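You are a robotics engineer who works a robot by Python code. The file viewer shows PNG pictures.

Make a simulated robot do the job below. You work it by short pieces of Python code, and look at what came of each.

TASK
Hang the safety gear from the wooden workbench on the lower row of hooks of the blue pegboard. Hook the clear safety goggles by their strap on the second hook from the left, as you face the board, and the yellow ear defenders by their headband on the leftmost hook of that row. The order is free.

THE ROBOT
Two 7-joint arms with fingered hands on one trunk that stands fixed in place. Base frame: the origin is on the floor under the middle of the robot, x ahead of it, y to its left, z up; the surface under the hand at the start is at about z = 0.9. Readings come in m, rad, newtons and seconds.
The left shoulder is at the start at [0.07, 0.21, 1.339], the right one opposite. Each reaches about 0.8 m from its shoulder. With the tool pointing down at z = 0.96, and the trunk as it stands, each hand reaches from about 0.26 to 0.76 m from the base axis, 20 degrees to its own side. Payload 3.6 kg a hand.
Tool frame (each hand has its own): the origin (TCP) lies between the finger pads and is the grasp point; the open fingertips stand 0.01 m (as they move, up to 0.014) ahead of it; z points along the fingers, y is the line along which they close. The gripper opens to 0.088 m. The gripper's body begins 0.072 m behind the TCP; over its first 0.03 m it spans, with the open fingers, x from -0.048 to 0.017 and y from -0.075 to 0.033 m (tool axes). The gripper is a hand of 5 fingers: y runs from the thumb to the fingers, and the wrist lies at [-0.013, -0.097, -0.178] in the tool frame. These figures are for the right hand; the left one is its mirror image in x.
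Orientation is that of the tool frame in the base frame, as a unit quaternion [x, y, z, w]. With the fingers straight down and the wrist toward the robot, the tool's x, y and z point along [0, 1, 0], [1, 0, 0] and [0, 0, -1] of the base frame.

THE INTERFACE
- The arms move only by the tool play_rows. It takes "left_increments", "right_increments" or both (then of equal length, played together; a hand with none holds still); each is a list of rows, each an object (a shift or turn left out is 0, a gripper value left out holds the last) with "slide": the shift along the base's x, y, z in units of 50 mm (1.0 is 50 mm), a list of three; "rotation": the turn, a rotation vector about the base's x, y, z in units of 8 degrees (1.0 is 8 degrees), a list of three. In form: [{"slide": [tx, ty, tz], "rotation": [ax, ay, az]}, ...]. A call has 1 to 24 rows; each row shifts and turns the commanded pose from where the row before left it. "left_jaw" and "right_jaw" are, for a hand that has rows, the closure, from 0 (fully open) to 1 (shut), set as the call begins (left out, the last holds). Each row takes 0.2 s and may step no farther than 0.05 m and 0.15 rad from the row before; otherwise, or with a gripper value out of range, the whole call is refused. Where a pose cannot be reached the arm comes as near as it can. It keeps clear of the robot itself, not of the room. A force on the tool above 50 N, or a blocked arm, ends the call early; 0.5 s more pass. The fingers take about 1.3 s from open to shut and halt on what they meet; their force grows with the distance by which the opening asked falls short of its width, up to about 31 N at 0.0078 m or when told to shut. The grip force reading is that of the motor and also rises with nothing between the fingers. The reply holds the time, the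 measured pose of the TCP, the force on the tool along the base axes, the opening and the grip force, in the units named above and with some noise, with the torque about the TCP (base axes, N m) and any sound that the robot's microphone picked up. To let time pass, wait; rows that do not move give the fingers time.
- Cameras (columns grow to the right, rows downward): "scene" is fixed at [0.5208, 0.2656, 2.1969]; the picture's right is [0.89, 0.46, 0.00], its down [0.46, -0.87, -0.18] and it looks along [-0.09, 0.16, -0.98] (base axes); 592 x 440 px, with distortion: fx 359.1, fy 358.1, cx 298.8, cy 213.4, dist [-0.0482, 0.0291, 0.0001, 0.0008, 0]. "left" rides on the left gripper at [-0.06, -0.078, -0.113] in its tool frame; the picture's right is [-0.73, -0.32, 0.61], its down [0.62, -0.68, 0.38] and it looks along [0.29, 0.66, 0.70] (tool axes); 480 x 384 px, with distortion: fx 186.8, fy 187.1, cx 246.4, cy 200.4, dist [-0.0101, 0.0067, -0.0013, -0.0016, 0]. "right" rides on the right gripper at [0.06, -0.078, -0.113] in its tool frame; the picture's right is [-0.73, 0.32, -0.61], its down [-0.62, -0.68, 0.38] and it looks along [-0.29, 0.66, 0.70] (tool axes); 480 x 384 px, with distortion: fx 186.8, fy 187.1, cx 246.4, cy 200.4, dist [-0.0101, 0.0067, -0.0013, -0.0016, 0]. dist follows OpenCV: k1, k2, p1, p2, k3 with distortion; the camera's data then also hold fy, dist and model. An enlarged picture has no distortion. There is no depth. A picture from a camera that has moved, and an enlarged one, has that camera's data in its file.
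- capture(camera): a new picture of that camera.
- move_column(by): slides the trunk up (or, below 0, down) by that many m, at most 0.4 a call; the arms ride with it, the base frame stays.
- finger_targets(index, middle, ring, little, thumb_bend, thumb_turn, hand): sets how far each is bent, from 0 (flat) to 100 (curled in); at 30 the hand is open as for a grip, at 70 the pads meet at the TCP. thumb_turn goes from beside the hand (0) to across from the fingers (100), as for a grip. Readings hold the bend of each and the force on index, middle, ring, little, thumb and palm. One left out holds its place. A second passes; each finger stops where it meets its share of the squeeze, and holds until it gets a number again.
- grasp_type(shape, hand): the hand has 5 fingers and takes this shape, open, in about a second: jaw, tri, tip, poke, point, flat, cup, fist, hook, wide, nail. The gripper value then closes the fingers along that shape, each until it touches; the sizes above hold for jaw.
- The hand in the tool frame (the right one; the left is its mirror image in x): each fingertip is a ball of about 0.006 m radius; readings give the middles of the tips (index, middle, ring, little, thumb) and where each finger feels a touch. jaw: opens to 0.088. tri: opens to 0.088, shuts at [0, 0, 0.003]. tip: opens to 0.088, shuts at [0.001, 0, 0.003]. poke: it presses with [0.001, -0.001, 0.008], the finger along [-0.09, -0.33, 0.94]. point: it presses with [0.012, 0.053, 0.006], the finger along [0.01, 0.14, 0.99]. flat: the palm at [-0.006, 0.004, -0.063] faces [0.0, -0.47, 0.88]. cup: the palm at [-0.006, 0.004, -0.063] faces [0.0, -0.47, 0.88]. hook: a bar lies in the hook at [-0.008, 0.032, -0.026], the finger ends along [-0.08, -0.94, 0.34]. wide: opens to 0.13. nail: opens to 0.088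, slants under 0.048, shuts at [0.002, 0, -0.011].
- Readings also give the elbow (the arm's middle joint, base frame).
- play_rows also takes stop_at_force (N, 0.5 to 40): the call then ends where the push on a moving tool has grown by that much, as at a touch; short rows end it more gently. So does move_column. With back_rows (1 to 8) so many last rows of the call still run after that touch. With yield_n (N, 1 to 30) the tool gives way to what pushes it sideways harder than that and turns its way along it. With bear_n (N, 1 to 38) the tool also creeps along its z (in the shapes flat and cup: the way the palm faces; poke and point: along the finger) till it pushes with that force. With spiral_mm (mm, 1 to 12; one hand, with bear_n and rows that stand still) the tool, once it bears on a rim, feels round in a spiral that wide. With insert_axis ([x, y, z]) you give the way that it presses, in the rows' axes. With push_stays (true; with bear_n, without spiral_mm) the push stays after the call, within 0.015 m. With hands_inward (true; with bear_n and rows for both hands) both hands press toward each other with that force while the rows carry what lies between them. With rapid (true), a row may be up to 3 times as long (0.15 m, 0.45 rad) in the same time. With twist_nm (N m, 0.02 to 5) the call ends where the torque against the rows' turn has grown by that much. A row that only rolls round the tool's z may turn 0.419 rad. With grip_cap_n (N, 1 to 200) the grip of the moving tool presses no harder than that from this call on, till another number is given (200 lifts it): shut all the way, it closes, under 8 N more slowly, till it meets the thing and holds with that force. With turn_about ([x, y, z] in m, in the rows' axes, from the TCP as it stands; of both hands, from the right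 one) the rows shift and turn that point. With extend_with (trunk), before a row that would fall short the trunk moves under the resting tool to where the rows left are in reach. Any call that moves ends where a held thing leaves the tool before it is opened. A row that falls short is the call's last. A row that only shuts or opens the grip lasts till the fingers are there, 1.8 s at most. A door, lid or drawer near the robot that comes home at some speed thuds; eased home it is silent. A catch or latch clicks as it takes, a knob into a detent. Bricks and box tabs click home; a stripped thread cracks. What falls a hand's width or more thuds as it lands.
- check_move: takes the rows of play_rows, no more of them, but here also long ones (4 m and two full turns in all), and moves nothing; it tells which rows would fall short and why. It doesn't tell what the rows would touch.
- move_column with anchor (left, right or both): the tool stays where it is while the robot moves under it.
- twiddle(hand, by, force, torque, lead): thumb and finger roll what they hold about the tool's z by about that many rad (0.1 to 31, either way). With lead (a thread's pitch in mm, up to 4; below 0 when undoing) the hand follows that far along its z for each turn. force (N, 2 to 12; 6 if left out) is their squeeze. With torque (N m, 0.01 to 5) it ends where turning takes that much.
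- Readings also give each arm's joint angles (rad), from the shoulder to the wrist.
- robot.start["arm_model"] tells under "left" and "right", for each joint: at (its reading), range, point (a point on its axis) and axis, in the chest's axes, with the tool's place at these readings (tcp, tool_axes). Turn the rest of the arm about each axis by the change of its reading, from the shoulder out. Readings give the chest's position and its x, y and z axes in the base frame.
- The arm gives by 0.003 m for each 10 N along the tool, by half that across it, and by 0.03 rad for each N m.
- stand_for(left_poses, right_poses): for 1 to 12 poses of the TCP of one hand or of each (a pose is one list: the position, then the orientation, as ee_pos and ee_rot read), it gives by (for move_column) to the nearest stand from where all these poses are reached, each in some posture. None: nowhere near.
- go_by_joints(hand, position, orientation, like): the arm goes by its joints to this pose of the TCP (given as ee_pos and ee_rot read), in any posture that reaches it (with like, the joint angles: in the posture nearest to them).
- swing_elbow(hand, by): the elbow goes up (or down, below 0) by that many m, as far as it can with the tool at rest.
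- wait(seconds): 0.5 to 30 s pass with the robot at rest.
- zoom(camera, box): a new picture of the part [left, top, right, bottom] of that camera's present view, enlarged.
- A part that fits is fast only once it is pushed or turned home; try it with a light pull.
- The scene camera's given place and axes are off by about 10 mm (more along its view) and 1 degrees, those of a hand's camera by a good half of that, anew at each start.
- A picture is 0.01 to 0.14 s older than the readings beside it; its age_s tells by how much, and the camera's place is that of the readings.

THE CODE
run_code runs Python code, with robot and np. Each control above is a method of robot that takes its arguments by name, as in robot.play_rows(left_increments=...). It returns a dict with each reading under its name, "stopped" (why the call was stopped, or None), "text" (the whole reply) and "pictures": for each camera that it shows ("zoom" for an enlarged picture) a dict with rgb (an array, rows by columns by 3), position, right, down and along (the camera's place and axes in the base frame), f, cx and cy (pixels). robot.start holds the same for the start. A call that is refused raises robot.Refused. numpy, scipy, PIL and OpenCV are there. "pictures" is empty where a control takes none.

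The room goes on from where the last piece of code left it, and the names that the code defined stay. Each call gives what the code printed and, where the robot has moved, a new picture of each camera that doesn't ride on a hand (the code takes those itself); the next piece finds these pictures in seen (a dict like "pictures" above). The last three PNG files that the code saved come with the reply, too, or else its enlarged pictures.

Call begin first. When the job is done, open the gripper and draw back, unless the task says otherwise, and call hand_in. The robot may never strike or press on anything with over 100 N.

Request:
begin()

```text
The code runs in /workdir/runs/start0.
clock: 0.0
left_ee_pos: [0.3505, 0.404, 1.537]
left_ee_rot: [0.706, 0.708, -0.001, 0.0]
left_contact_force: [-1.4, -0.2, -0.3]
left_torque: [-0.01, 0.02, 0.01]
left_finger_gap: 0.0876
left_grasp_force: 0.1
left_shape: jaw
left_bend: [30.0, 30.0, 30.0, 30.0, 30.0, 97.0]
left_finger forces: [0.0, 0.1, 0.1, 0.1, 0.0, 0.0]
left_fingertips: [[-0.0045, 0.0493, 0.0029], [0.0095, 0.0503, 0.0034], [0.0225, 0.05, -0.0006], [0.0363, 0.0477, -0.0156], [-0.0006, -0.0501, 0.0011]]
left_joint angles: [0.414, 2.405, 0.096, 1.562, 2.391, -1.41, 0.066]
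left_elbow: [0.0025, 0.4139, 1.56]
right_ee_pos: [0.411, 0.0044, 1.503]
right_ee_rot: [0.708, 0.707, -0.001, 0.0]
right_contact_force: [0.3, -0.5, 0.1]
right_torque: [0.0, 0.01, -0.01]
right_finger_gap: 0.0875
right_grasp_force: 0.0
right_shape: jaw
right_bend: [30.0, 30.0, 30.0, 30.0, 30.0, 97.0]
right_finger forces: [0.0, 0.0, 0.1, 0.0, 0.0, 0.0]
right_fingertips: [[0.0047, 0.0484, 0.0019], [-0.0102, 0.0497, 0.0031], [-0.0227, 0.0501, 0.0001], [-0.0362, 0.0482, -0.0151], [0.0003, -0.0496, 0.0013]]
right_joint angles: [2.801, 0.264, -1.936, 1.566, 2.142, -1.41, 1.15]
right_elbow: [0.183, -0.2664, 1.6229]
trunk travel left (down, up): [-0.875, 0.065]
chest position: [0.0019, 0.0023, 1.3389]
chest axes: [[1.0, 0.0, -0.0013], [0.0, 1.0, -0.0012], [0.0013, 0.0012, 1.0]]
at 0 s; pictures: scene
```

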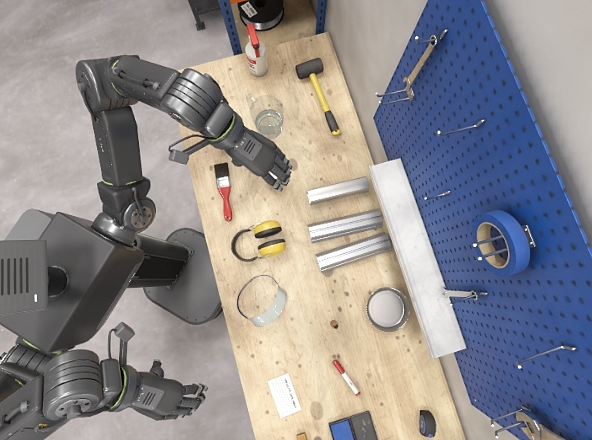

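```python
import json
from PIL import Image
print(robot.start.keys())
print(robot.start['arm_model'])
def save(p,name,s=1):
    im=Image.fromarray(p['rgb'])
    if s!=1: im=im.resize((int(im.width*s),int(im.height*s)),Image.LANCZOS)
    im.save(name)
p=robot.start['pictures']['scene']
print({k:v for k,v in p.items() if k!='rgb'})
z=robot.zoom(camera='scene',box=[200,190,340,340])
print(z['text'])
print({k:v for k,v in z['pictures']['zoom'].items() if k!='rgb'}, z['pictures']['zoom']['rgb'].shape)
save(z['pictures']['zoom'],'z1.png')
l=robot.capture(camera='left'); r=robot.capture(camera='right')
save(l['pictures']['left'],'l.png',2); save(r['pictures']['right'],'r.png',2)
print({k:v for k,v in l['pictures']['left'].items() if k!='rgb'})
```

```text
dict_keys(['stopped', 'text', 'clock', 'left_ee_pos', 'left_ee_rot', 'left_contact_force', 'left_torque', 'left_finger_gap', 'left_grasp_force', 'left_shape', 'left_bend', 'left_finger forces', 'left_fingertips', 'left_joint angles', 'left_elbow', 'right_ee_pos', 'right_ee_rot', 'right_contact_force', 'right_torque', 'right_finger_gap', 'right_grasp_force', 'right_shape', 'right_bend', 'right_finger forces', 'right_fingertips', 'right_joint angles', 'right_elbow', 'trunk travel left (down, up)', 'chest position', 'chest axes', 'pictures', 'arm_model'])
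{'left': {'at': [0.41347, 2.40524, 0.09669, 1.56137, 2.3918, -1.4104, 0.06562], 'range': [[-1.15192, 2.96706], [-0.40143, 2.56563], [-2.56563, 2.56563], [0.03491, 2.51327], [-2.86234, 2.86234], [-1.41372, 1.41372], [-3.00197, 3.00197]], 'point': [[0.0683, 0.1407, 0.0004], [0.0683, 0.2086, 0.0005], [0.0408, 0.2704, 0.063], [0.0024, 0.4123, 0.2222], [0.0757, 0.4257, 0.2853], [0.2503, 0.4127, 0.3777], [0.2835, 0.4128, 0.3338]], 'axis': [[0.0, -1.0, -0.0012], [0.9152, -0.0005, 0.4029], [0.2985, -0.6707, -0.679], [0.3577, 0.7382, -0.572], [-0.882, 0.0658, -0.4667], [-0.0526, -0.9978, -0.0411], [-0.6032, -0.001, 0.7976]], 'slides': [False, False, False, False, False, False, False], 'tcp': [0.3475, 0.4003, 0.2], 'tool_axes': [[0.0003, 1.0, 0.0015], [1.0, -0.0003, 0.0017], [0.0017, 0.0015, -1.0]]}, 'right': {'at': [2.80073, 0.26424, -1.93487, 1.56591, 2.14169, -1.41005, 1.14965], 'range': [[-1.15192, 2.96706], [-0.40143, 2.56563], [-2.56563, 2.56563], [0.03491, 2.51327], [-2.86234, 2.86234], [-1.41372, 1.41372], [-3.00197, 3.00197]], 'point': [[0.0683, -0.144, 0.0001], [0.0683, -0.2119, 0.0], [0.0978, -0.2361, 0.0837], [0.179, -0.2661, 0.2824], [0.2273, -0.19, 0.3198], [0.3102, -0.0116, 0.343], [0.3433, -0.0116, 0.2991]], 'axis': [[0.0, -1.0, -0.0012], [0.9429, 0.0004, -0.333], [0.3215, -0.2623, 0.9099], [-0.8502, 0.3432, 0.3993], [0.4185, 0.9006, 0.1172], [0.7282, -0.4099, 0.5493], [0.6027, 0.0013, -0.798]], 'slides': [False, False, False, False, False, False, False], 'tcp': [0.4073, 0.0013, 0.1653], 'tool_axes': [[0.0001, 1.0, 0.0018], [1.0, -0.0001, 0.0011], [0.0011, 0.0018, -1.0]]}}
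{'position': array([0.5208, 0.2656, 2.1969]), 'right': array([0.886 , 0.4637, 0.    ]), 'down': array([ 0.4558, -0.871 , -0.1835]), 'along': array([-0.0851,  0.1625, -0.983 ]), 'f': 359.1, 'cx': 298.8, 'cy': 213.4, 'fy': 358.1, 'dist': array([-0.0482,  0.0291,  0.0001,  0.0008,  0.    ]), 'model': 'radial', 'age_s': 0.042}
2.93 times; it has an f, cx and cy of its own
{'position': array([0.5208, 0.2656, 2.1969]), 'right': array([0.886 , 0.4637, 0.    ]), 'down': array([ 0.4558, -0.871 , -0.1835]), 'along': array([-0.0851,  0.1625, -0.983 ]), 'f': 1051.4, 'cx': 381.3, 'cy': 68.8, 'age_s': 0.042} (444, 592, 3)
{'position': array([0.2745, 0.3446, 1.6496]), 'right': array([-0.3225, -0.7278, -0.6053]), 'down': array([-0.6812,  0.6224, -0.3853]), 'along': array([ 0.6571,  0.2881, -0.6965]), 'f': 186.8, 'cx': 246.4, 'cy': 200.4, 'fy': 187.1, 'dist': array([-0.0101,  0.0067, -0.0013, -0.0016,  0.    ]), 'model': 'radial', 'age_s': 0.032}
at 0 s; pictures: z1.png, l.png, r.png
```

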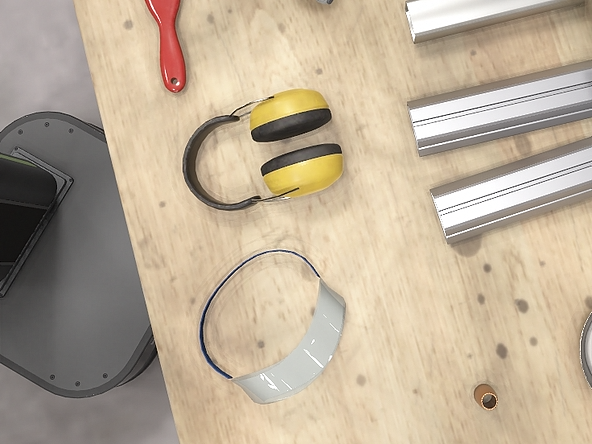

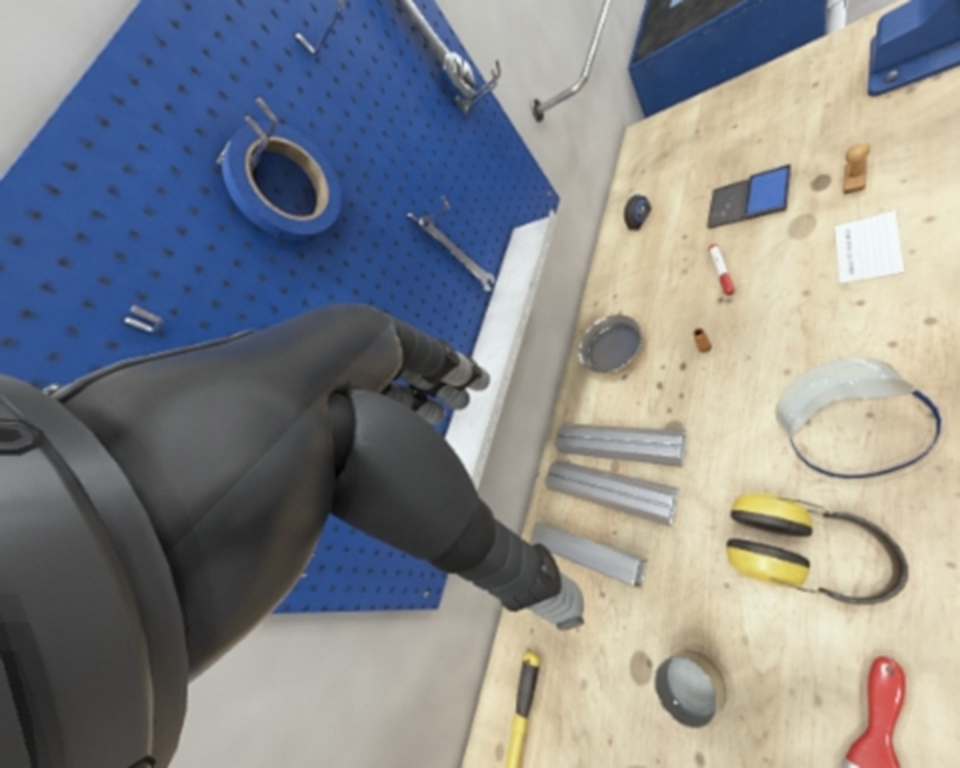

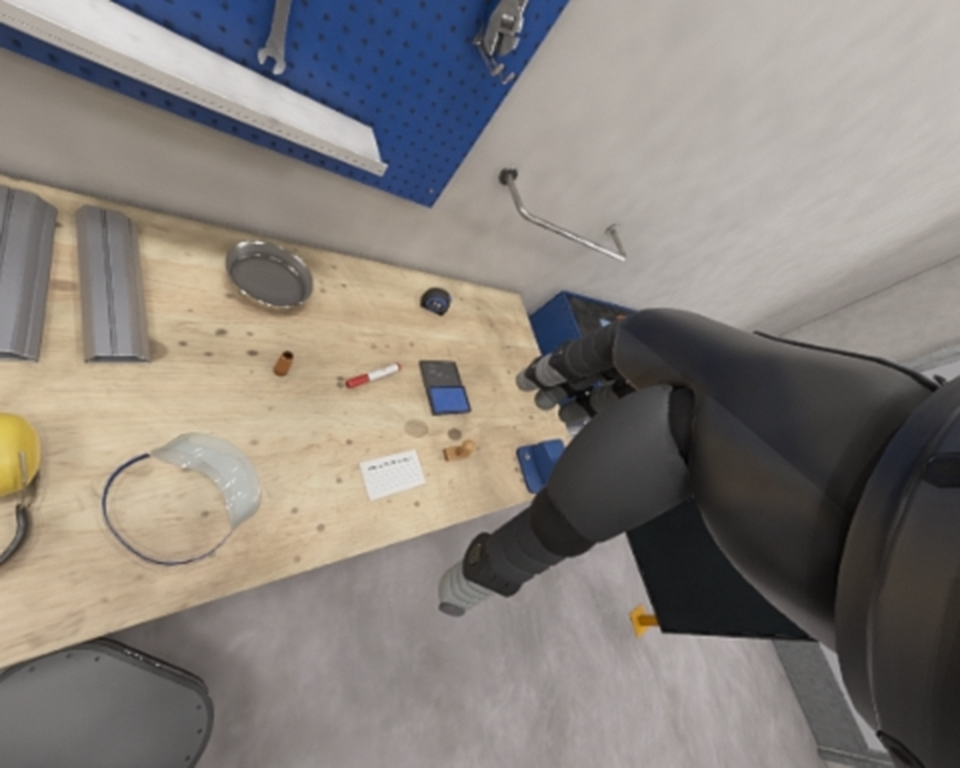

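```python
import cv2
from scipy.spatial.transform import Rotation as Rot
def ray(p,u,v):
    fx=p['f']; fy=p.get('fy',fx)
    if 'dist' in p:
        K=np.array([[fx,0,p['cx']],[0,fy,p['cy']],[0,0,1.]])
        x,y=cv2.undistortPoints(np.array([[[u,v]]],float),K,np.array(p['dist'],float))[0,0]
    else:
        x,y=(u-p['cx'])/fx,(v-p['cy'])/fy
    d=x*np.array(p['right'])+y*np.array(p['down'])+np.array(p['along'])
    return np.array(p['position'],float), d/np.linalg.norm(d)
def onz(p,u,v,z):
    o,d=ray(p,u,v); return o+d*(z-o[2])/d[2]
def proj(p,X):
    X=np.atleast_2d(np.array(X,float))-p['position']
    c=np.stack([X@p['right'],X@p['down'],X@p['along']],1)
    fx=p['f']; fy=p.get('fy',fx)
    K=np.array([[fx,0,p['cx']],[0,fy,p['cy']],[0,0,1.]])
    uv,_=cv2.projectPoints(c,np.zeros(3),np.zeros(3),K,np.array(p.get('dist',np.zeros(5)),float))
    return uv[:,0,:]
def tri(obs):
    A=np.zeros((3,3));b=np.zeros(3);rs=[]
    for p,u,v in obs:
        o,d=ray(p,u,v); M=np.eye(3)-np.outer(d,d); A+=M;b+=M@o; rs.append((o,M))
    X=np.linalg.solve(A,b)
    return X,[round(float(np.linalg.norm(M@(X-o))),4) for o,M in rs]
np.set_printoptions(precision=4,suppress=True,linewidth=150)
S0=p; L0=l['pictures']['left']; R0=r['pictures']['right']; Z0=z['pictures']['zoom']
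def zoom(cam,box,name=None,s=1):
    z=robot.zoom(camera=cam,box=box)['pictures']['zoom']
    if name: save(z,name,s)
    return z
Z1=zoom('scene',[360,10,560,160],'z1.png',1.6)
Z2=zoom('scene',[380,160,580,310],'z2.png',1.6)
Z3=zoom('scene',[392,290,592,440],'z3.png',1.6)
```

```text
at 0 s; pictures: z1.png, z2.png, z3.png
```

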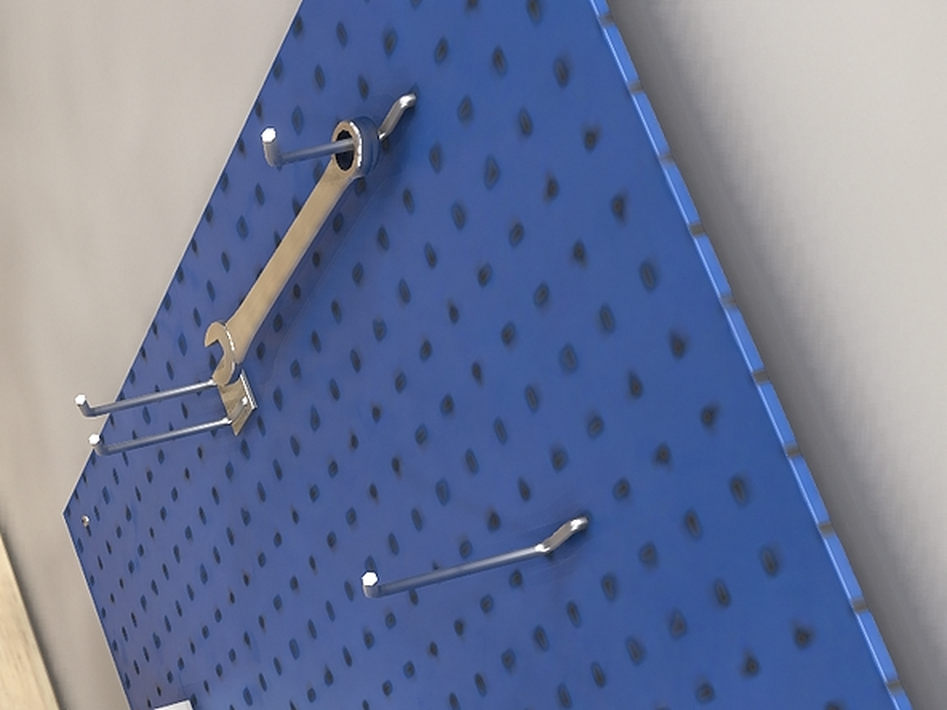

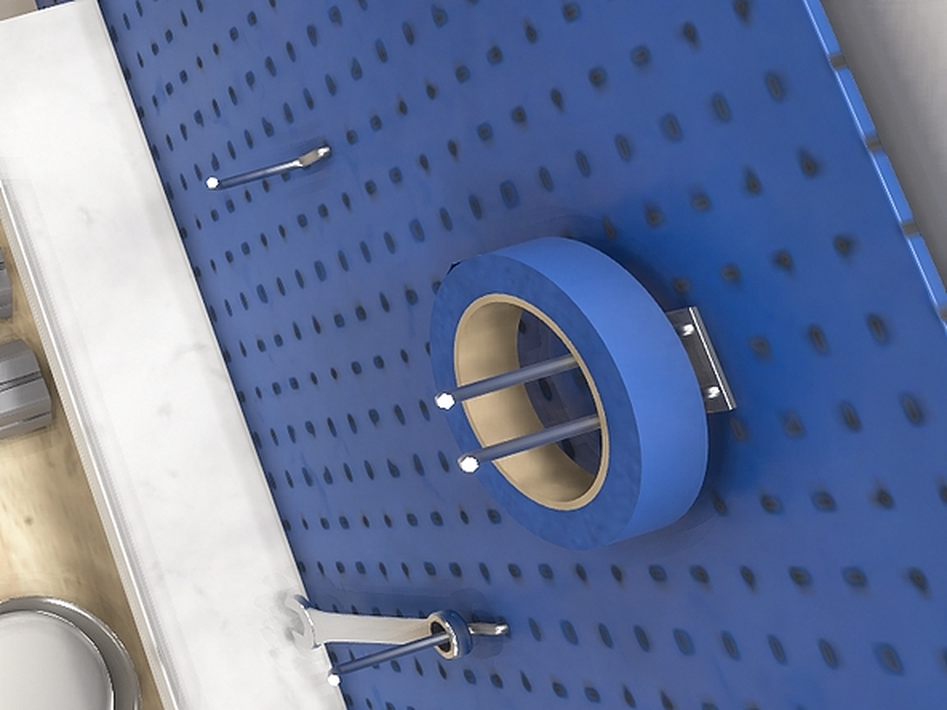

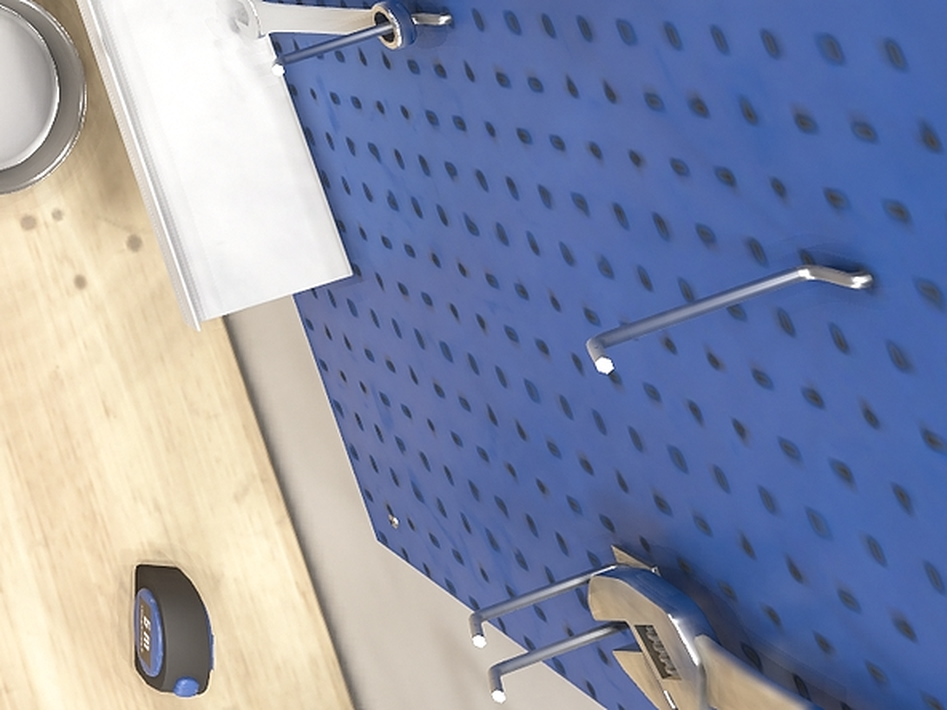

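```python
def P(p,u,v,s=1): return (p,(u+0.5)/s-0.5,(v+0.5)/s-0.5)
print('BL',tri([P(Z1,63,515,1.6),P(L0,438,608,2)]))
print('BLscrew',tri([P(Z1,86,521,1.6),P(L0,427,595,2)]))
print('BR',tri([P(Z3,378,540,1.6),P(R0,432,207,2)]))
print('BRscrew',tri([P(Z3,394,521,1.6),P(R0,432,191,2),P(L0,549,195,2)]))
print('tape tips',tri([P(Z2,445,401,1.6),P(L0,248,119,2)]),tri([P(Z2,470,464,1.6),P(L0,260,101,2)]))
print('wrench hook tip',tri([P(Z2,334,679,1.6),P(L0,444,199,2)]))
print('shelf corner',tri([P(Z3,197,329,1.6),P(R0,383,175,2)]))
print('copper',tri([P(Z0,489,402),P(R0,288,355,2),P(L0,699,333,2)]))
print('brush hole',tri([P(Z0,175,82),P(L0,886,669,2)]))
print('strap end',tri([P(Z0,321,277),P(R0,150,455,2),P(L0,792,436,2)]))
print('strap end2',tri([P(Z0,233,378),P(R0,232,530,2),P(L0,915,393,2)]))
for uv in [(175,120),(255,440),(329,33),(462,430)]: print(uv,onz(S0,*uv,0.9))
```

```text
BL (array([0.4938, 0.8436, 1.098 ]), [0.0008, 0.0008])
BLscrew (array([0.5101, 0.8289, 1.1335]), [0.0, 0.0])
BR (array([1.1022, 0.1857, 1.1364]), [0.0013, 0.0013])
BRscrew (array([1.0896, 0.2036, 1.1714]), [0.0033, 0.002, 0.0052])
tape tips (array([0.7376, 0.4415, 1.6456]), [0.0024, 0.0024]) (array([0.7531, 0.4255, 1.6453]), [0.0019, 0.0019])
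wrench hook tip (array([0.8227, 0.3678, 1.4397]), [0.0011, 0.0011])
shelf corner (array([0.9225, 0.2458, 1.2263]), [0.0008, 0.0008])
copper (array([0.6968, 0.1862, 0.979 ]), [0.0022, 0.0019, 0.0016])
brush hole (array([0.2045, 0.3356, 0.9774]), [0.0057, 0.0057])
strap end (array([0.465 , 0.2131, 0.9536]), [0.0079, 0.003, 0.0052])
strap end2 (array([0.4309, 0.07  , 0.9591]), [0.0058, 0.0058, 0.0044])
(175, 120) [-0.1914  0.5852  0.9   ]
(255, 440) [ 0.6359 -0.2702  0.9   ]
(329, 33) [0.1678 1.2065 0.9   ]
(462, 430) [1.2366 0.077  0.9   ]
at 0 s; pictures: none, as the robot has not moved
```

```python
from scipy.optimize import least_squares
AM=robot.start['arm_model']
ST=dict(robot.start)
def upd(r):
    global ST
    if 'left_ee_pos' in r: ST=r
    return r
def pose(h): return np.array(ST[h+'_ee_pos']),Rot.from_quat(ST[h+'_ee_rot'])
def fk(h,q,full=False):
    m=AM[h]; T=np.eye(4); pts=[]
    for i in range(7):
        a=np.array(m['axis'][i]); a=a/np.linalg.norm(a); pt=np.array(m['point'][i])
        pts.append(T[:3,:3]@pt+T[:3,3])
        Rm=Rot.from_rotvec(a*(q[i]-m['at'][i])).as_matrix()
        Ti=np.eye(4);Ti[:3,:3]=Rm;Ti[:3,3]=pt-Rm@pt
        T=T@Ti
    pos=T[:3,:3]@np.array(m['tcp'])+T[:3,3]
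    Rm=T[:3,:3]@np.array(m['tool_axes']).T
    C=np.array(ST['chest axes']).T; c=np.array(ST['chest position'])
    if full: return c+C@pos,C@Rm,[c+C@x for x in pts]
    return c+C@pos,C@Rm
print(fk('left',ST['left_joint angles']))
def ik(h,pos,Rr,q0,dz=0,w=0.002):
    rg=np.array(AM[h]['range']); Rm=Rr.as_matrix(); q0=np.clip(q0,rg[:,0]+1e-3,rg[:,1]-1e-3)
    def f(q):
        p_,R_=fk(h,q)
        return np.r_[p_+[0,0,dz]-pos,0.2*Rot.from_matrix(R_@Rm.T).as_rotvec(),w*(q-q0)]
    s=least_squares(f,q0,bounds=(rg[:,0],rg[:,1]),max_nfev=60)
    e=f(s.x)
    return s.x,np.linalg.norm(e[:3]),np.linalg.norm(e[3:6])/0.2
def rows_to(p0,R0_,p1,R1,step=0.04,rstep=0.13,n=None):
    dp=np.array(p1)-p0; rv=(R1*R0_.inv()).as_rotvec()
    if n is None: n=max(1,int(np.ceil(max(np.linalg.norm(dp)/step,np.linalg.norm(rv)/rstep))))
    return [{'slide':list(map(float,dp/n/0.05)),'rotation':list(map(float,rv/n/np.radians(8)))} for _ in range(n)]
def show(h,r=None):
    r=r or ST
    print(h,'t',r.get('clock'),'stopped',r.get('stopped'),'pos',r[h+'_ee_pos'],'rot',r[h+'_ee_rot'],'F',r[h+'_contact_force'],'T',r[h+'_torque'],'gap',r[h+'_finger_gap'],'grip',r[h+'_grasp_force'],'ff',r[h+'_finger forces'],'q',r[h+'_joint angles'],'elbow',r[h+'_elbow'])
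def go(h,p1=None,R1=None,step=0.04,rstep=0.13,check=True,quiet=False,**kw):
    p0,R0_=pose(h)
    if p1 is None: p1=p0
    if R1 is None: R1=R0_
    rows=rows_to(p0,R0_,p1,R1,step,rstep)
    while rows:
        r=upd(robot.play_rows(**{h+'_increments':rows[:24]},**kw)); rows=rows[24:]
        if r['stopped']: print('STOP',r['stopped']); break
    p,Rr=pose(h)
    if not quiet: show(h)
    e=np.linalg.norm(p-p1); er=(Rr*R1.inv()).magnitude()
    if e>0.004 or er>0.03: print('ERR',e,er); print(r['text'][-600:])
    return r
def chk(h,p1,R1,step=0.2,rstep=0.5):
    p0,R0_=pose(h)
    r=robot.check_move(**{h+'_increments':rows_to(p0,R0_,p1,R1,step,rstep)})
    print(r['text']); return r
def frame(z,y):
    z=np.array(z,float);z/=np.linalg.norm(z);y=np.array(y,float);y=y-z*(y@z);y/=np.linalg.norm(y)
    return Rot.from_matrix(np.stack([np.cross(y,z),y,z],1))
N=np.array([0.735,0.678,0]);N/=np.linalg.norm(N); UP=np.array([0,0,1.]); LEFT=np.cross(UP,N)
# left camera level view: pitch the hand up
pl,Rl=pose('left')
Rt=Rot.from_rotvec([0,0,np.radians(25)])*Rot.from_rotvec([0,-np.radians(40),0])*Rl
print(Rt.apply([0.29,0.66,0.70]))
chk('left',np.array([0.36,0.46,1.45]),Rt)
print(ik('left',np.array([0.36,0.46,1.45]),Rt,np.array(ST['left_joint angles'])))
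```

```text
(array([0.3496, 0.4031, 1.5378]), array([[-0.0004,  1.    ,  0.0005],
       [ 1.    ,  0.0004,  0.0006],
       [ 0.0006,  0.0005, -1.    ]]))
[ 0.7426  0.6672 -0.1142]
every row is in reach
left fingertips at the last pose, as now bent (base frame): [[0.397, 0.47, 1.481], [0.392, 0.484, 1.481], [0.385, 0.496, 1.483], [0.368, 0.502, 1.494], [0.325, 0.443, 1.418]]
(array([ 1.1573,  2.2557, -0.5682,  2.3568,  1.2088, -0.8915,  1.0335]), np.float64(5.3852549059374754e-05), np.float64(0.000500620498199504))
at 0 s; pictures: scene
```

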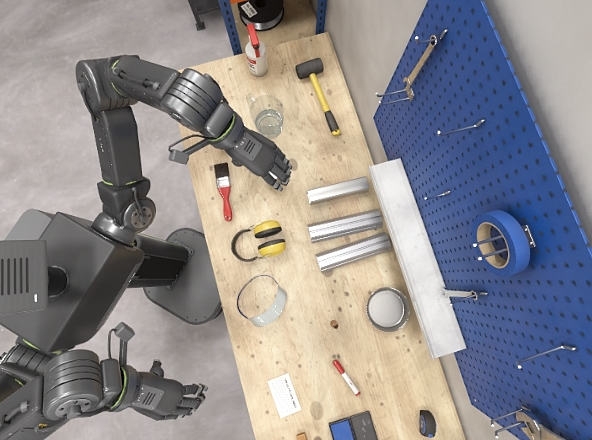

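```python
Rt=Rot.from_rotvec([0,0,np.radians(45)])*Rot.from_rotvec([0,-np.radians(35),0])*Rl
chk('left',np.array([0.33,0.50,1.45]),Rt)
go('left',np.array([0.33,0.50,1.45]),Rt)
def cap(c,name=None,s=2):
    p=robot.capture(camera=c)['pictures'][c]
    if name: save(p,name,s)
    return p
L1=cap('left','l.png')
```

```text
every row is in reach
left fingertips at the last pose, as now bent (base frame): [[0.362, 0.524, 1.477], [0.353, 0.535, 1.477], [0.342, 0.544, 1.48], [0.325, 0.545, 1.492], [0.301, 0.47, 1.421]]
left t 3.0 stopped None pos [0.3299, 0.4979, 1.4513] rot [0.364, 0.881, 0.279, 0.113] F [0.5, -0.6, -0.2] T [0.02, 0.02, -0.02] gap 0.0877 grip 0.1 ff [0.0, 0.1, 0.0, 0.0, 0.0, 0.0] q [0.995, 2.328, -0.431, 2.332, 1.189, -1.182, 1.23] elbow [-0.084, 0.4434, 1.4733]
at 3 s; pictures: scene, l.png
```

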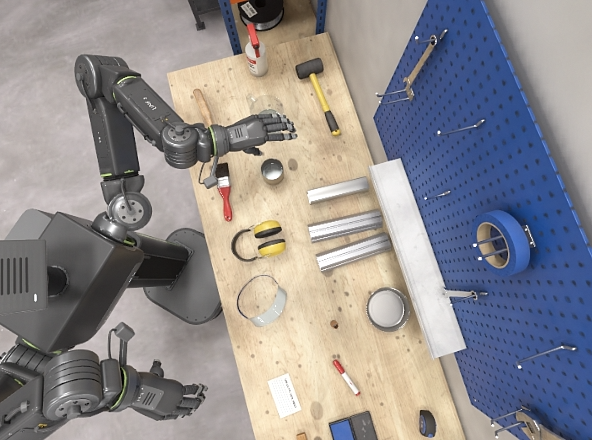

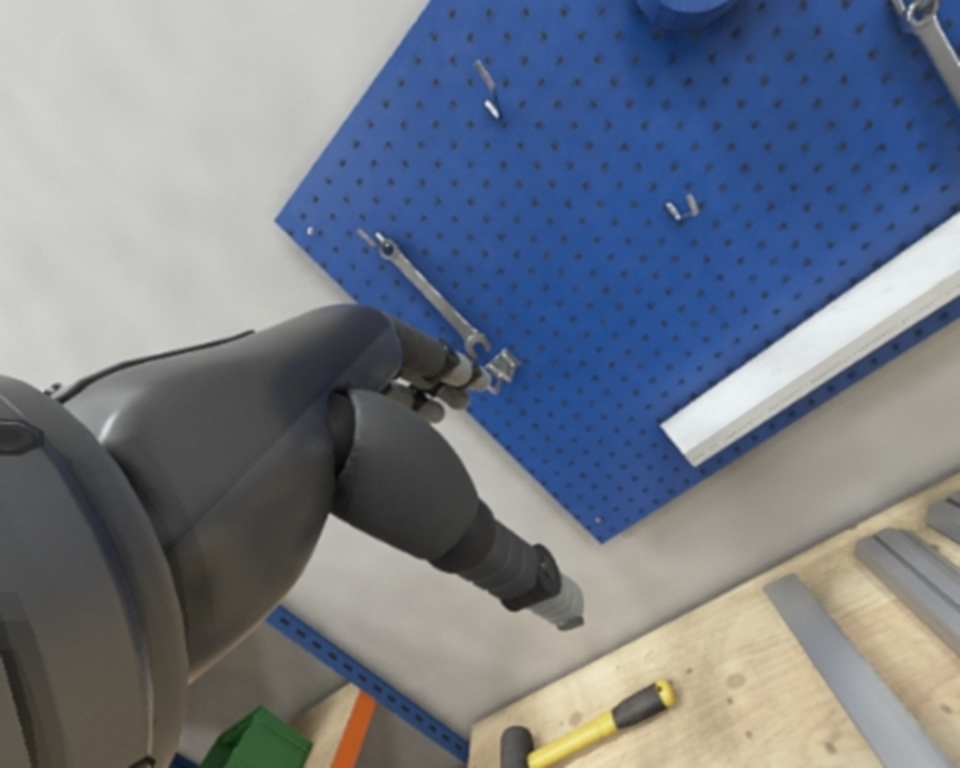

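```python
A1=zoom('left',[200,150,300,225],'z1.png',1.6)
A2=zoom('left',[295,65,395,140],'z2.png',1.6)
print(A1['rgb'].shape,A1['f'])
```

```text
(384, 480, 3) 894.7
at 3 s; pictures: z1.png, z2.png
```

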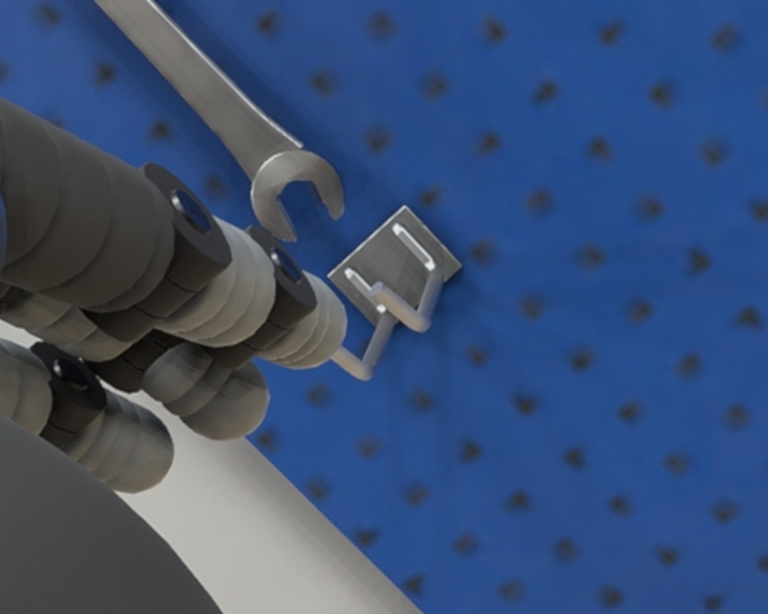

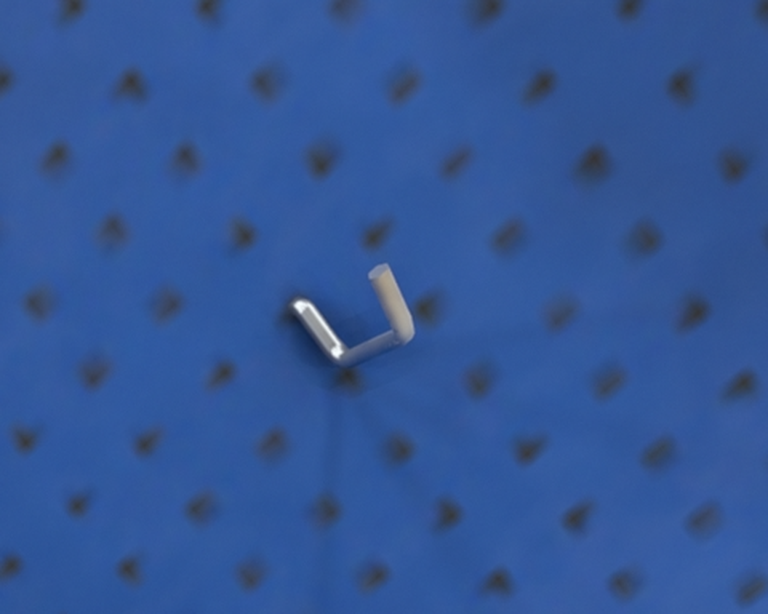

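```python
Rt=Rot.from_rotvec([0,0,np.radians(60)])*Rot.from_rotvec([0,-np.radians(30),0])*Rl
pt=np.array([0.33,0.70,1.36])
r=chk('left',pt,Rt)
```

```text
every row is in reach
left fingertips at the last pose, as now bent (base frame): [[0.355, 0.736, 1.382], [0.344, 0.744, 1.382], [0.331, 0.75, 1.384], [0.315, 0.748, 1.397], [0.308, 0.663, 1.334]]
at 3 s; pictures: scene
```

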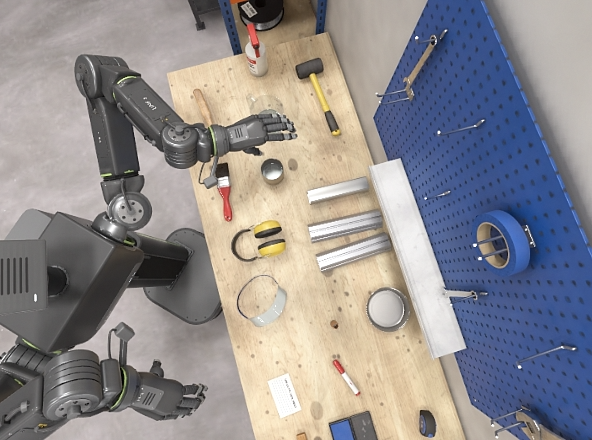

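```python
go('left',pt,Rt)
L2=cap('left','l.png')
def zoom_at(cam,X,half=40,name=None,s=1.6,ref=None):
    ref=ref or cap(cam)
    u,v=proj(ref,X)[0]; H,W=ref['rgb'].shape[:2]
    hw=half; hh=half*H/W
    u=np.clip(u,hw,W-hw); v=np.clip(v,hh,H-hh)
    return zoom(cam,[int(u-hw),int(v-hh),int(u+hw),int(v+hh)],name,s)
H1,e=tri([P(A1,378,288,1.6),P(Z1,95,439,1.6)]);print(H1,e)
H2,e=tri([P(A2,378,271,1.6),P(Z2,212,182,1.6)]);print(H2,e)
B1=zoom_at('left',H1+0.03*N,50,'z1.png',ref=L2)
B2=zoom_at('left',H2+0.03*N,50,'z2.png',ref=L2)
```

```text
left t 4.8 stopped None pos [0.329, 0.7006, 1.361] rot [0.249, 0.934, 0.247, 0.069] F [-0.6, 0.3, 0.6] T [0.02, -0.02, -0.01] gap 0.0877 grip 0.0 ff [0.1, 0.1, 0.1, 0.0, 0.0, 0.0] q [0.988, 2.175, -0.901, 1.873, 0.908, -0.962, 1.185] elbow [-0.0524, 0.475, 1.4384]
[0.4968 0.7105 1.4383] [0.0022, 0.0022]
[0.6831 0.5492 1.4391] [0.0006, 0.0006]
at 5 s; pictures: scene, l.png, z1.png, z2.png
```

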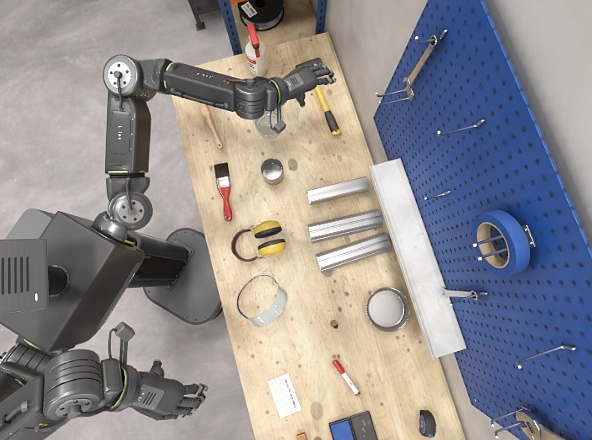

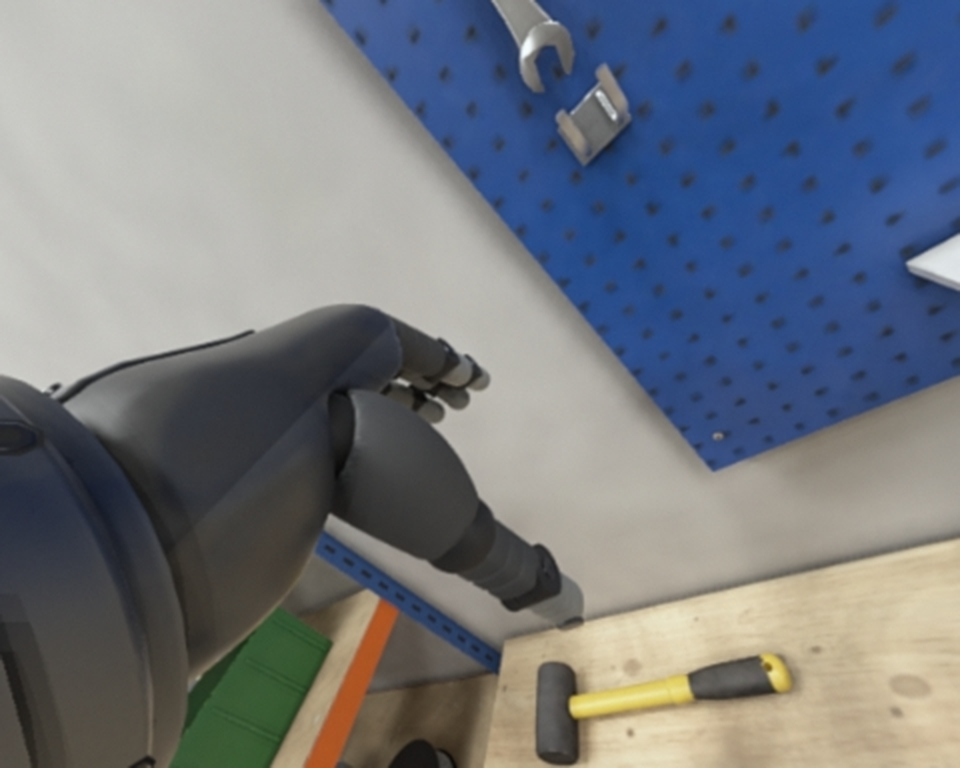

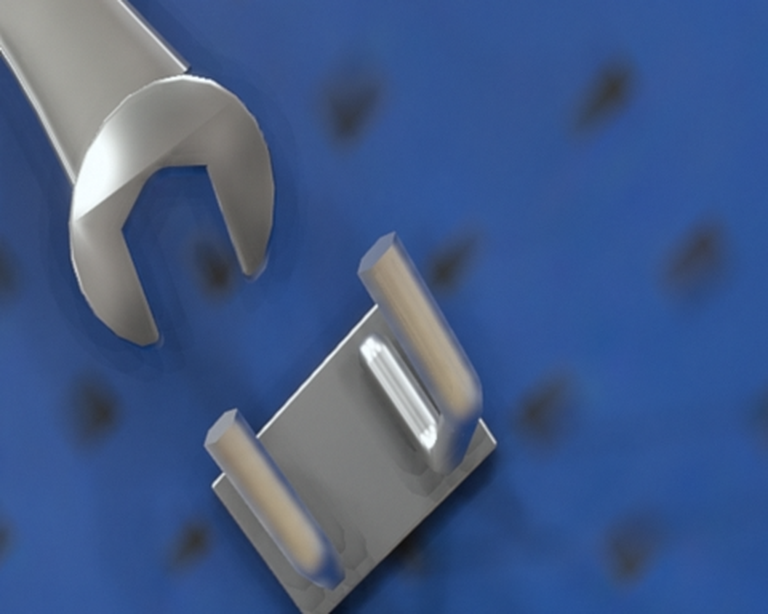

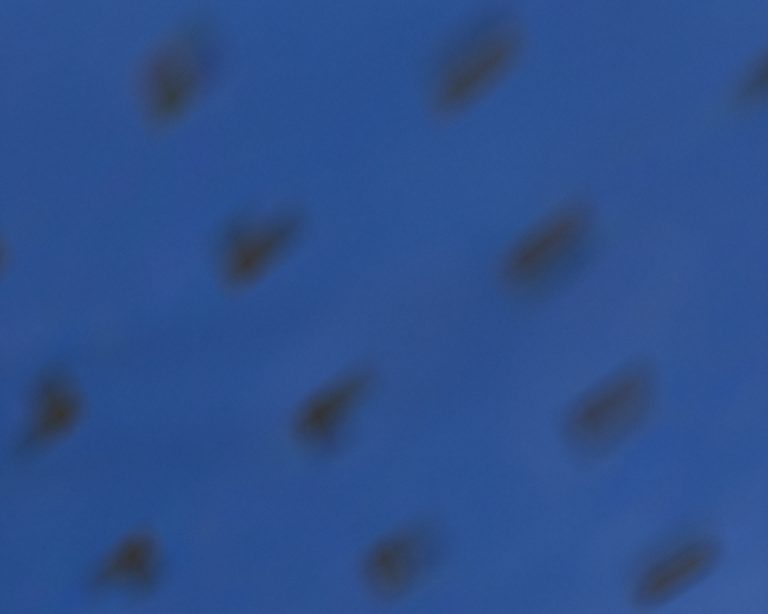

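```python
Rt=Rot.from_rotvec([0,0,np.radians(45)])*Rot.from_rotvec([0,-np.radians(35),0])*Rl
pt=np.array([0.60,0.46,1.42])
r=chk('left',pt,Rt)
if 'every row' in r['text']:
    go('left',pt,Rt)
    L3=cap('left','l.png')
    C1=zoom_at('left',H1+0.03*N,50,'z1.png',ref=L3)
    C2=zoom_at('left',H2+0.03*N,50,'z2.png',ref=L3)
```

```text
every row is in reach
left fingertips at the last pose, as now bent (base frame): [[0.633, 0.486, 1.445], [0.624, 0.497, 1.445], [0.613, 0.505, 1.447], [0.596, 0.507, 1.459], [0.572, 0.432, 1.389]]
left t 8.3 stopped None pos [0.6026, 0.4592, 1.4168] rot [0.364, 0.881, 0.276, 0.118] F [-0.1, 0.2, -0.2] T [-0.03, 0.01, -0.02] gap 0.0877 grip 0.1 ff [0.0, 0.0, 0.0, 0.1, 0.0, 0.1] q [-0.393, 2.356, 0.403, 1.667, 0.977, -1.114, 1.604] elbow [0.1808, 0.42, 1.5326]
ERR 0.004199999999999934 0.004677673875998971
hape: jaw
right_bend: [30.0, 30.0, 30.0, 30.0, 30.0, 97.0]
right_finger forces: [0.0, 0.1, 0.0, 0.0, 0.1, 0.0]
right_fingertips: [[0.0047, 0.0484, 0.0019], [-0.0102, 0.0497, 0.0031], [-0.0227, 0.0501, 0.0001], [-0.0362, 0.0482, -0.0151], [0.0003, -0.0496, 0.0013]]
right_joint angles: [2.803, 0.264, -1.932, 1.566, 2.143, -1.414, 1.15]
right_elbow: [0.1839, -0.2637, 1.6209]
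left joints allow a turn about the tool's z of: [2.094, -0.524]
trunk travel left (down, up): [-0.875, 0.065]
chest position: [0.003, 0.0013, 1.3389]
chest axes: [[1.0, 0.0, -0.002], [0.0, 1.0, -0.0013], [0.002, 0.0013, 1.0]]
at 8 s; pictures: scene, l.png, z1.png, z2.png
```

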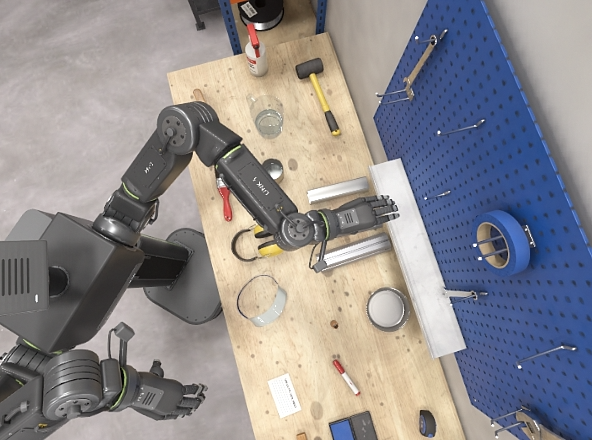

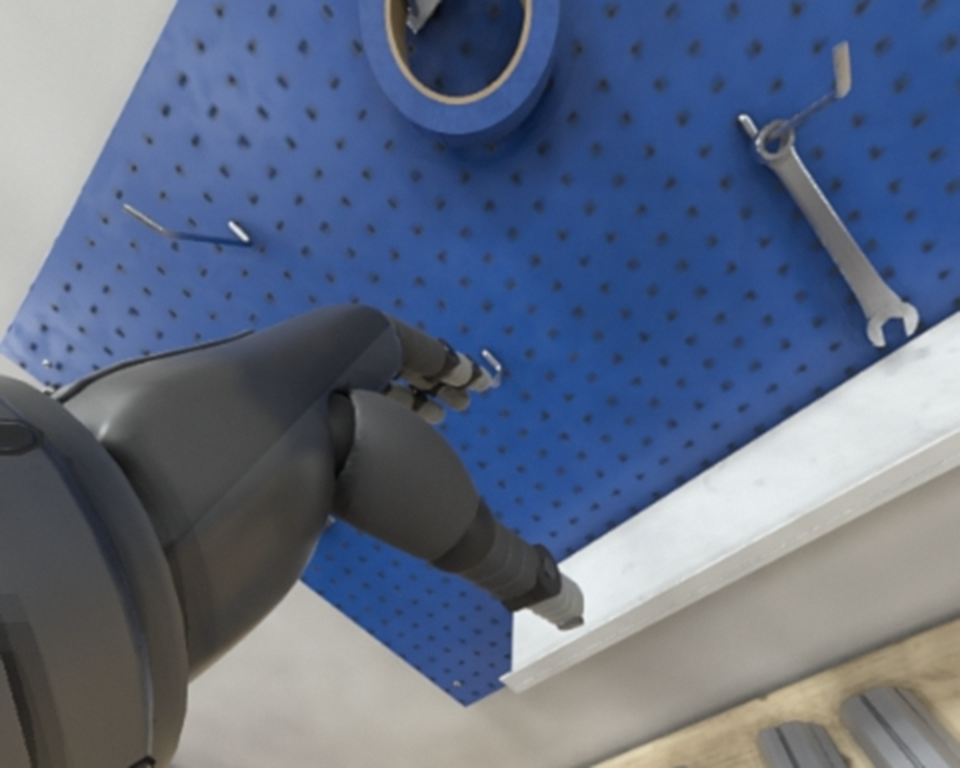

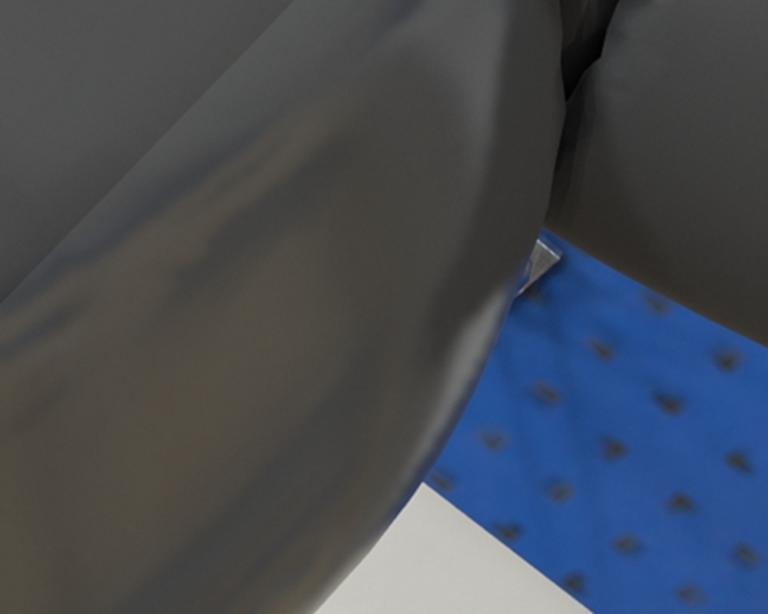

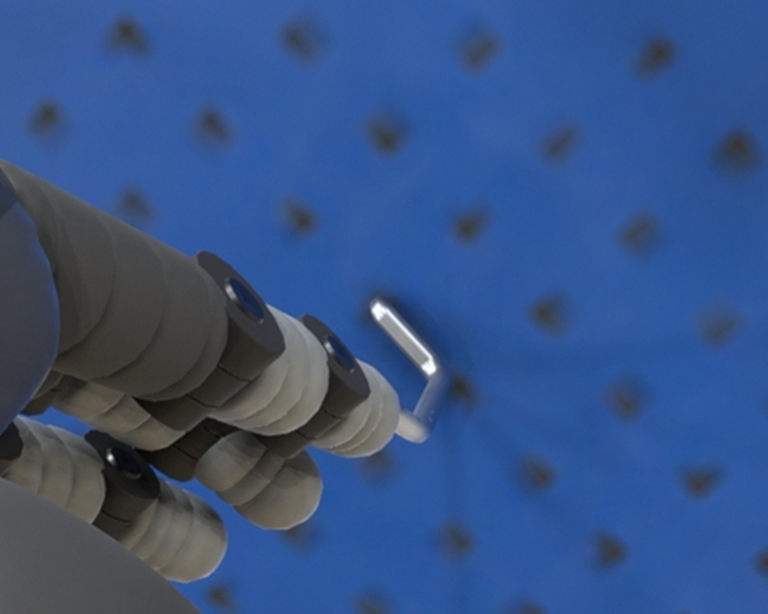

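```python
Rt=Rot.from_rotvec([0,0,np.radians(90)])*Rot.from_rotvec([0,-np.radians(25),0])*Rl
pt=np.array([0.52,0.50,1.38])
r=chk('left',pt,Rt)
if 'every row' in r['text']:
    go('left',pt,Rt)
    L4=cap('left','l.png')
    D1=zoom_at('left',H1+0.03*N,50,'z1.png',ref=L4)
    D2=zoom_at('left',H2+0.03*N,50,'z2.png',ref=L4)
```

```text
left hand would fall short: row 2 (row 2: joint 2, 6 at its end (1 is at the shoulder); short by 0.031 m and 0.279 rad; another posture of the arm reaches the last pose; with extend_with the robot looks for a place from which the rows are in reach)
left fingertips at the last pose, as now bent (base frame): [[0.522, 0.546, 1.401], [0.508, 0.547, 1.4], [0.494, 0.546, 1.403], [0.482, 0.537, 1.417], [0.518, 0.456, 1.36]]
at 8 s; pictures: scene
```

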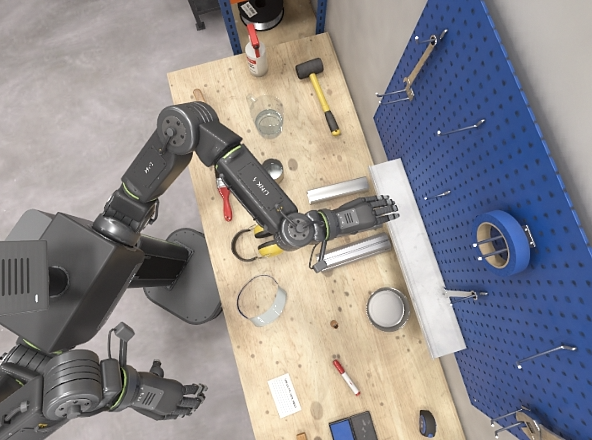

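```python
Rt=Rot.from_rotvec([0,0,np.radians(70)])*Rot.from_rotvec([0,-np.radians(35),0])*Rl
pt=np.array([0.48,0.55,1.37])
r=chk('left',pt,Rt)
if 'every row' in r['text']:
    go('left',pt,Rt)
    L4=cap('left','l.png')
    D1=zoom_at('left',H1+0.03*N,50,'z1.png',ref=L4)
    D2=zoom_at('left',H2+0.03*N,50,'z2.png',ref=L4)
```

```text
every row is in reach
left fingertips at the last pose, as now bent (base frame): [[0.496, 0.588, 1.398], [0.484, 0.594, 1.398], [0.47, 0.597, 1.401], [0.454, 0.591, 1.413], [0.464, 0.513, 1.342]]
left t 9.6 stopped None pos [0.4802, 0.5497, 1.372] rot [0.166, 0.939, 0.297, 0.05] F [-0.5, 0.5, -0.5] T [0.0, 0.03, 0.02] gap 0.0877 grip 0.1 ff [0.0, 0.1, 0.0, 0.0, 0.0, 0.0] q [-0.14, 2.363, -0.005, 1.899, 0.988, -1.365, 1.897] elbow [0.1298, 0.4234, 1.5516]
at 10 s; pictures: scene, l.png, z1.png, z2.png
```

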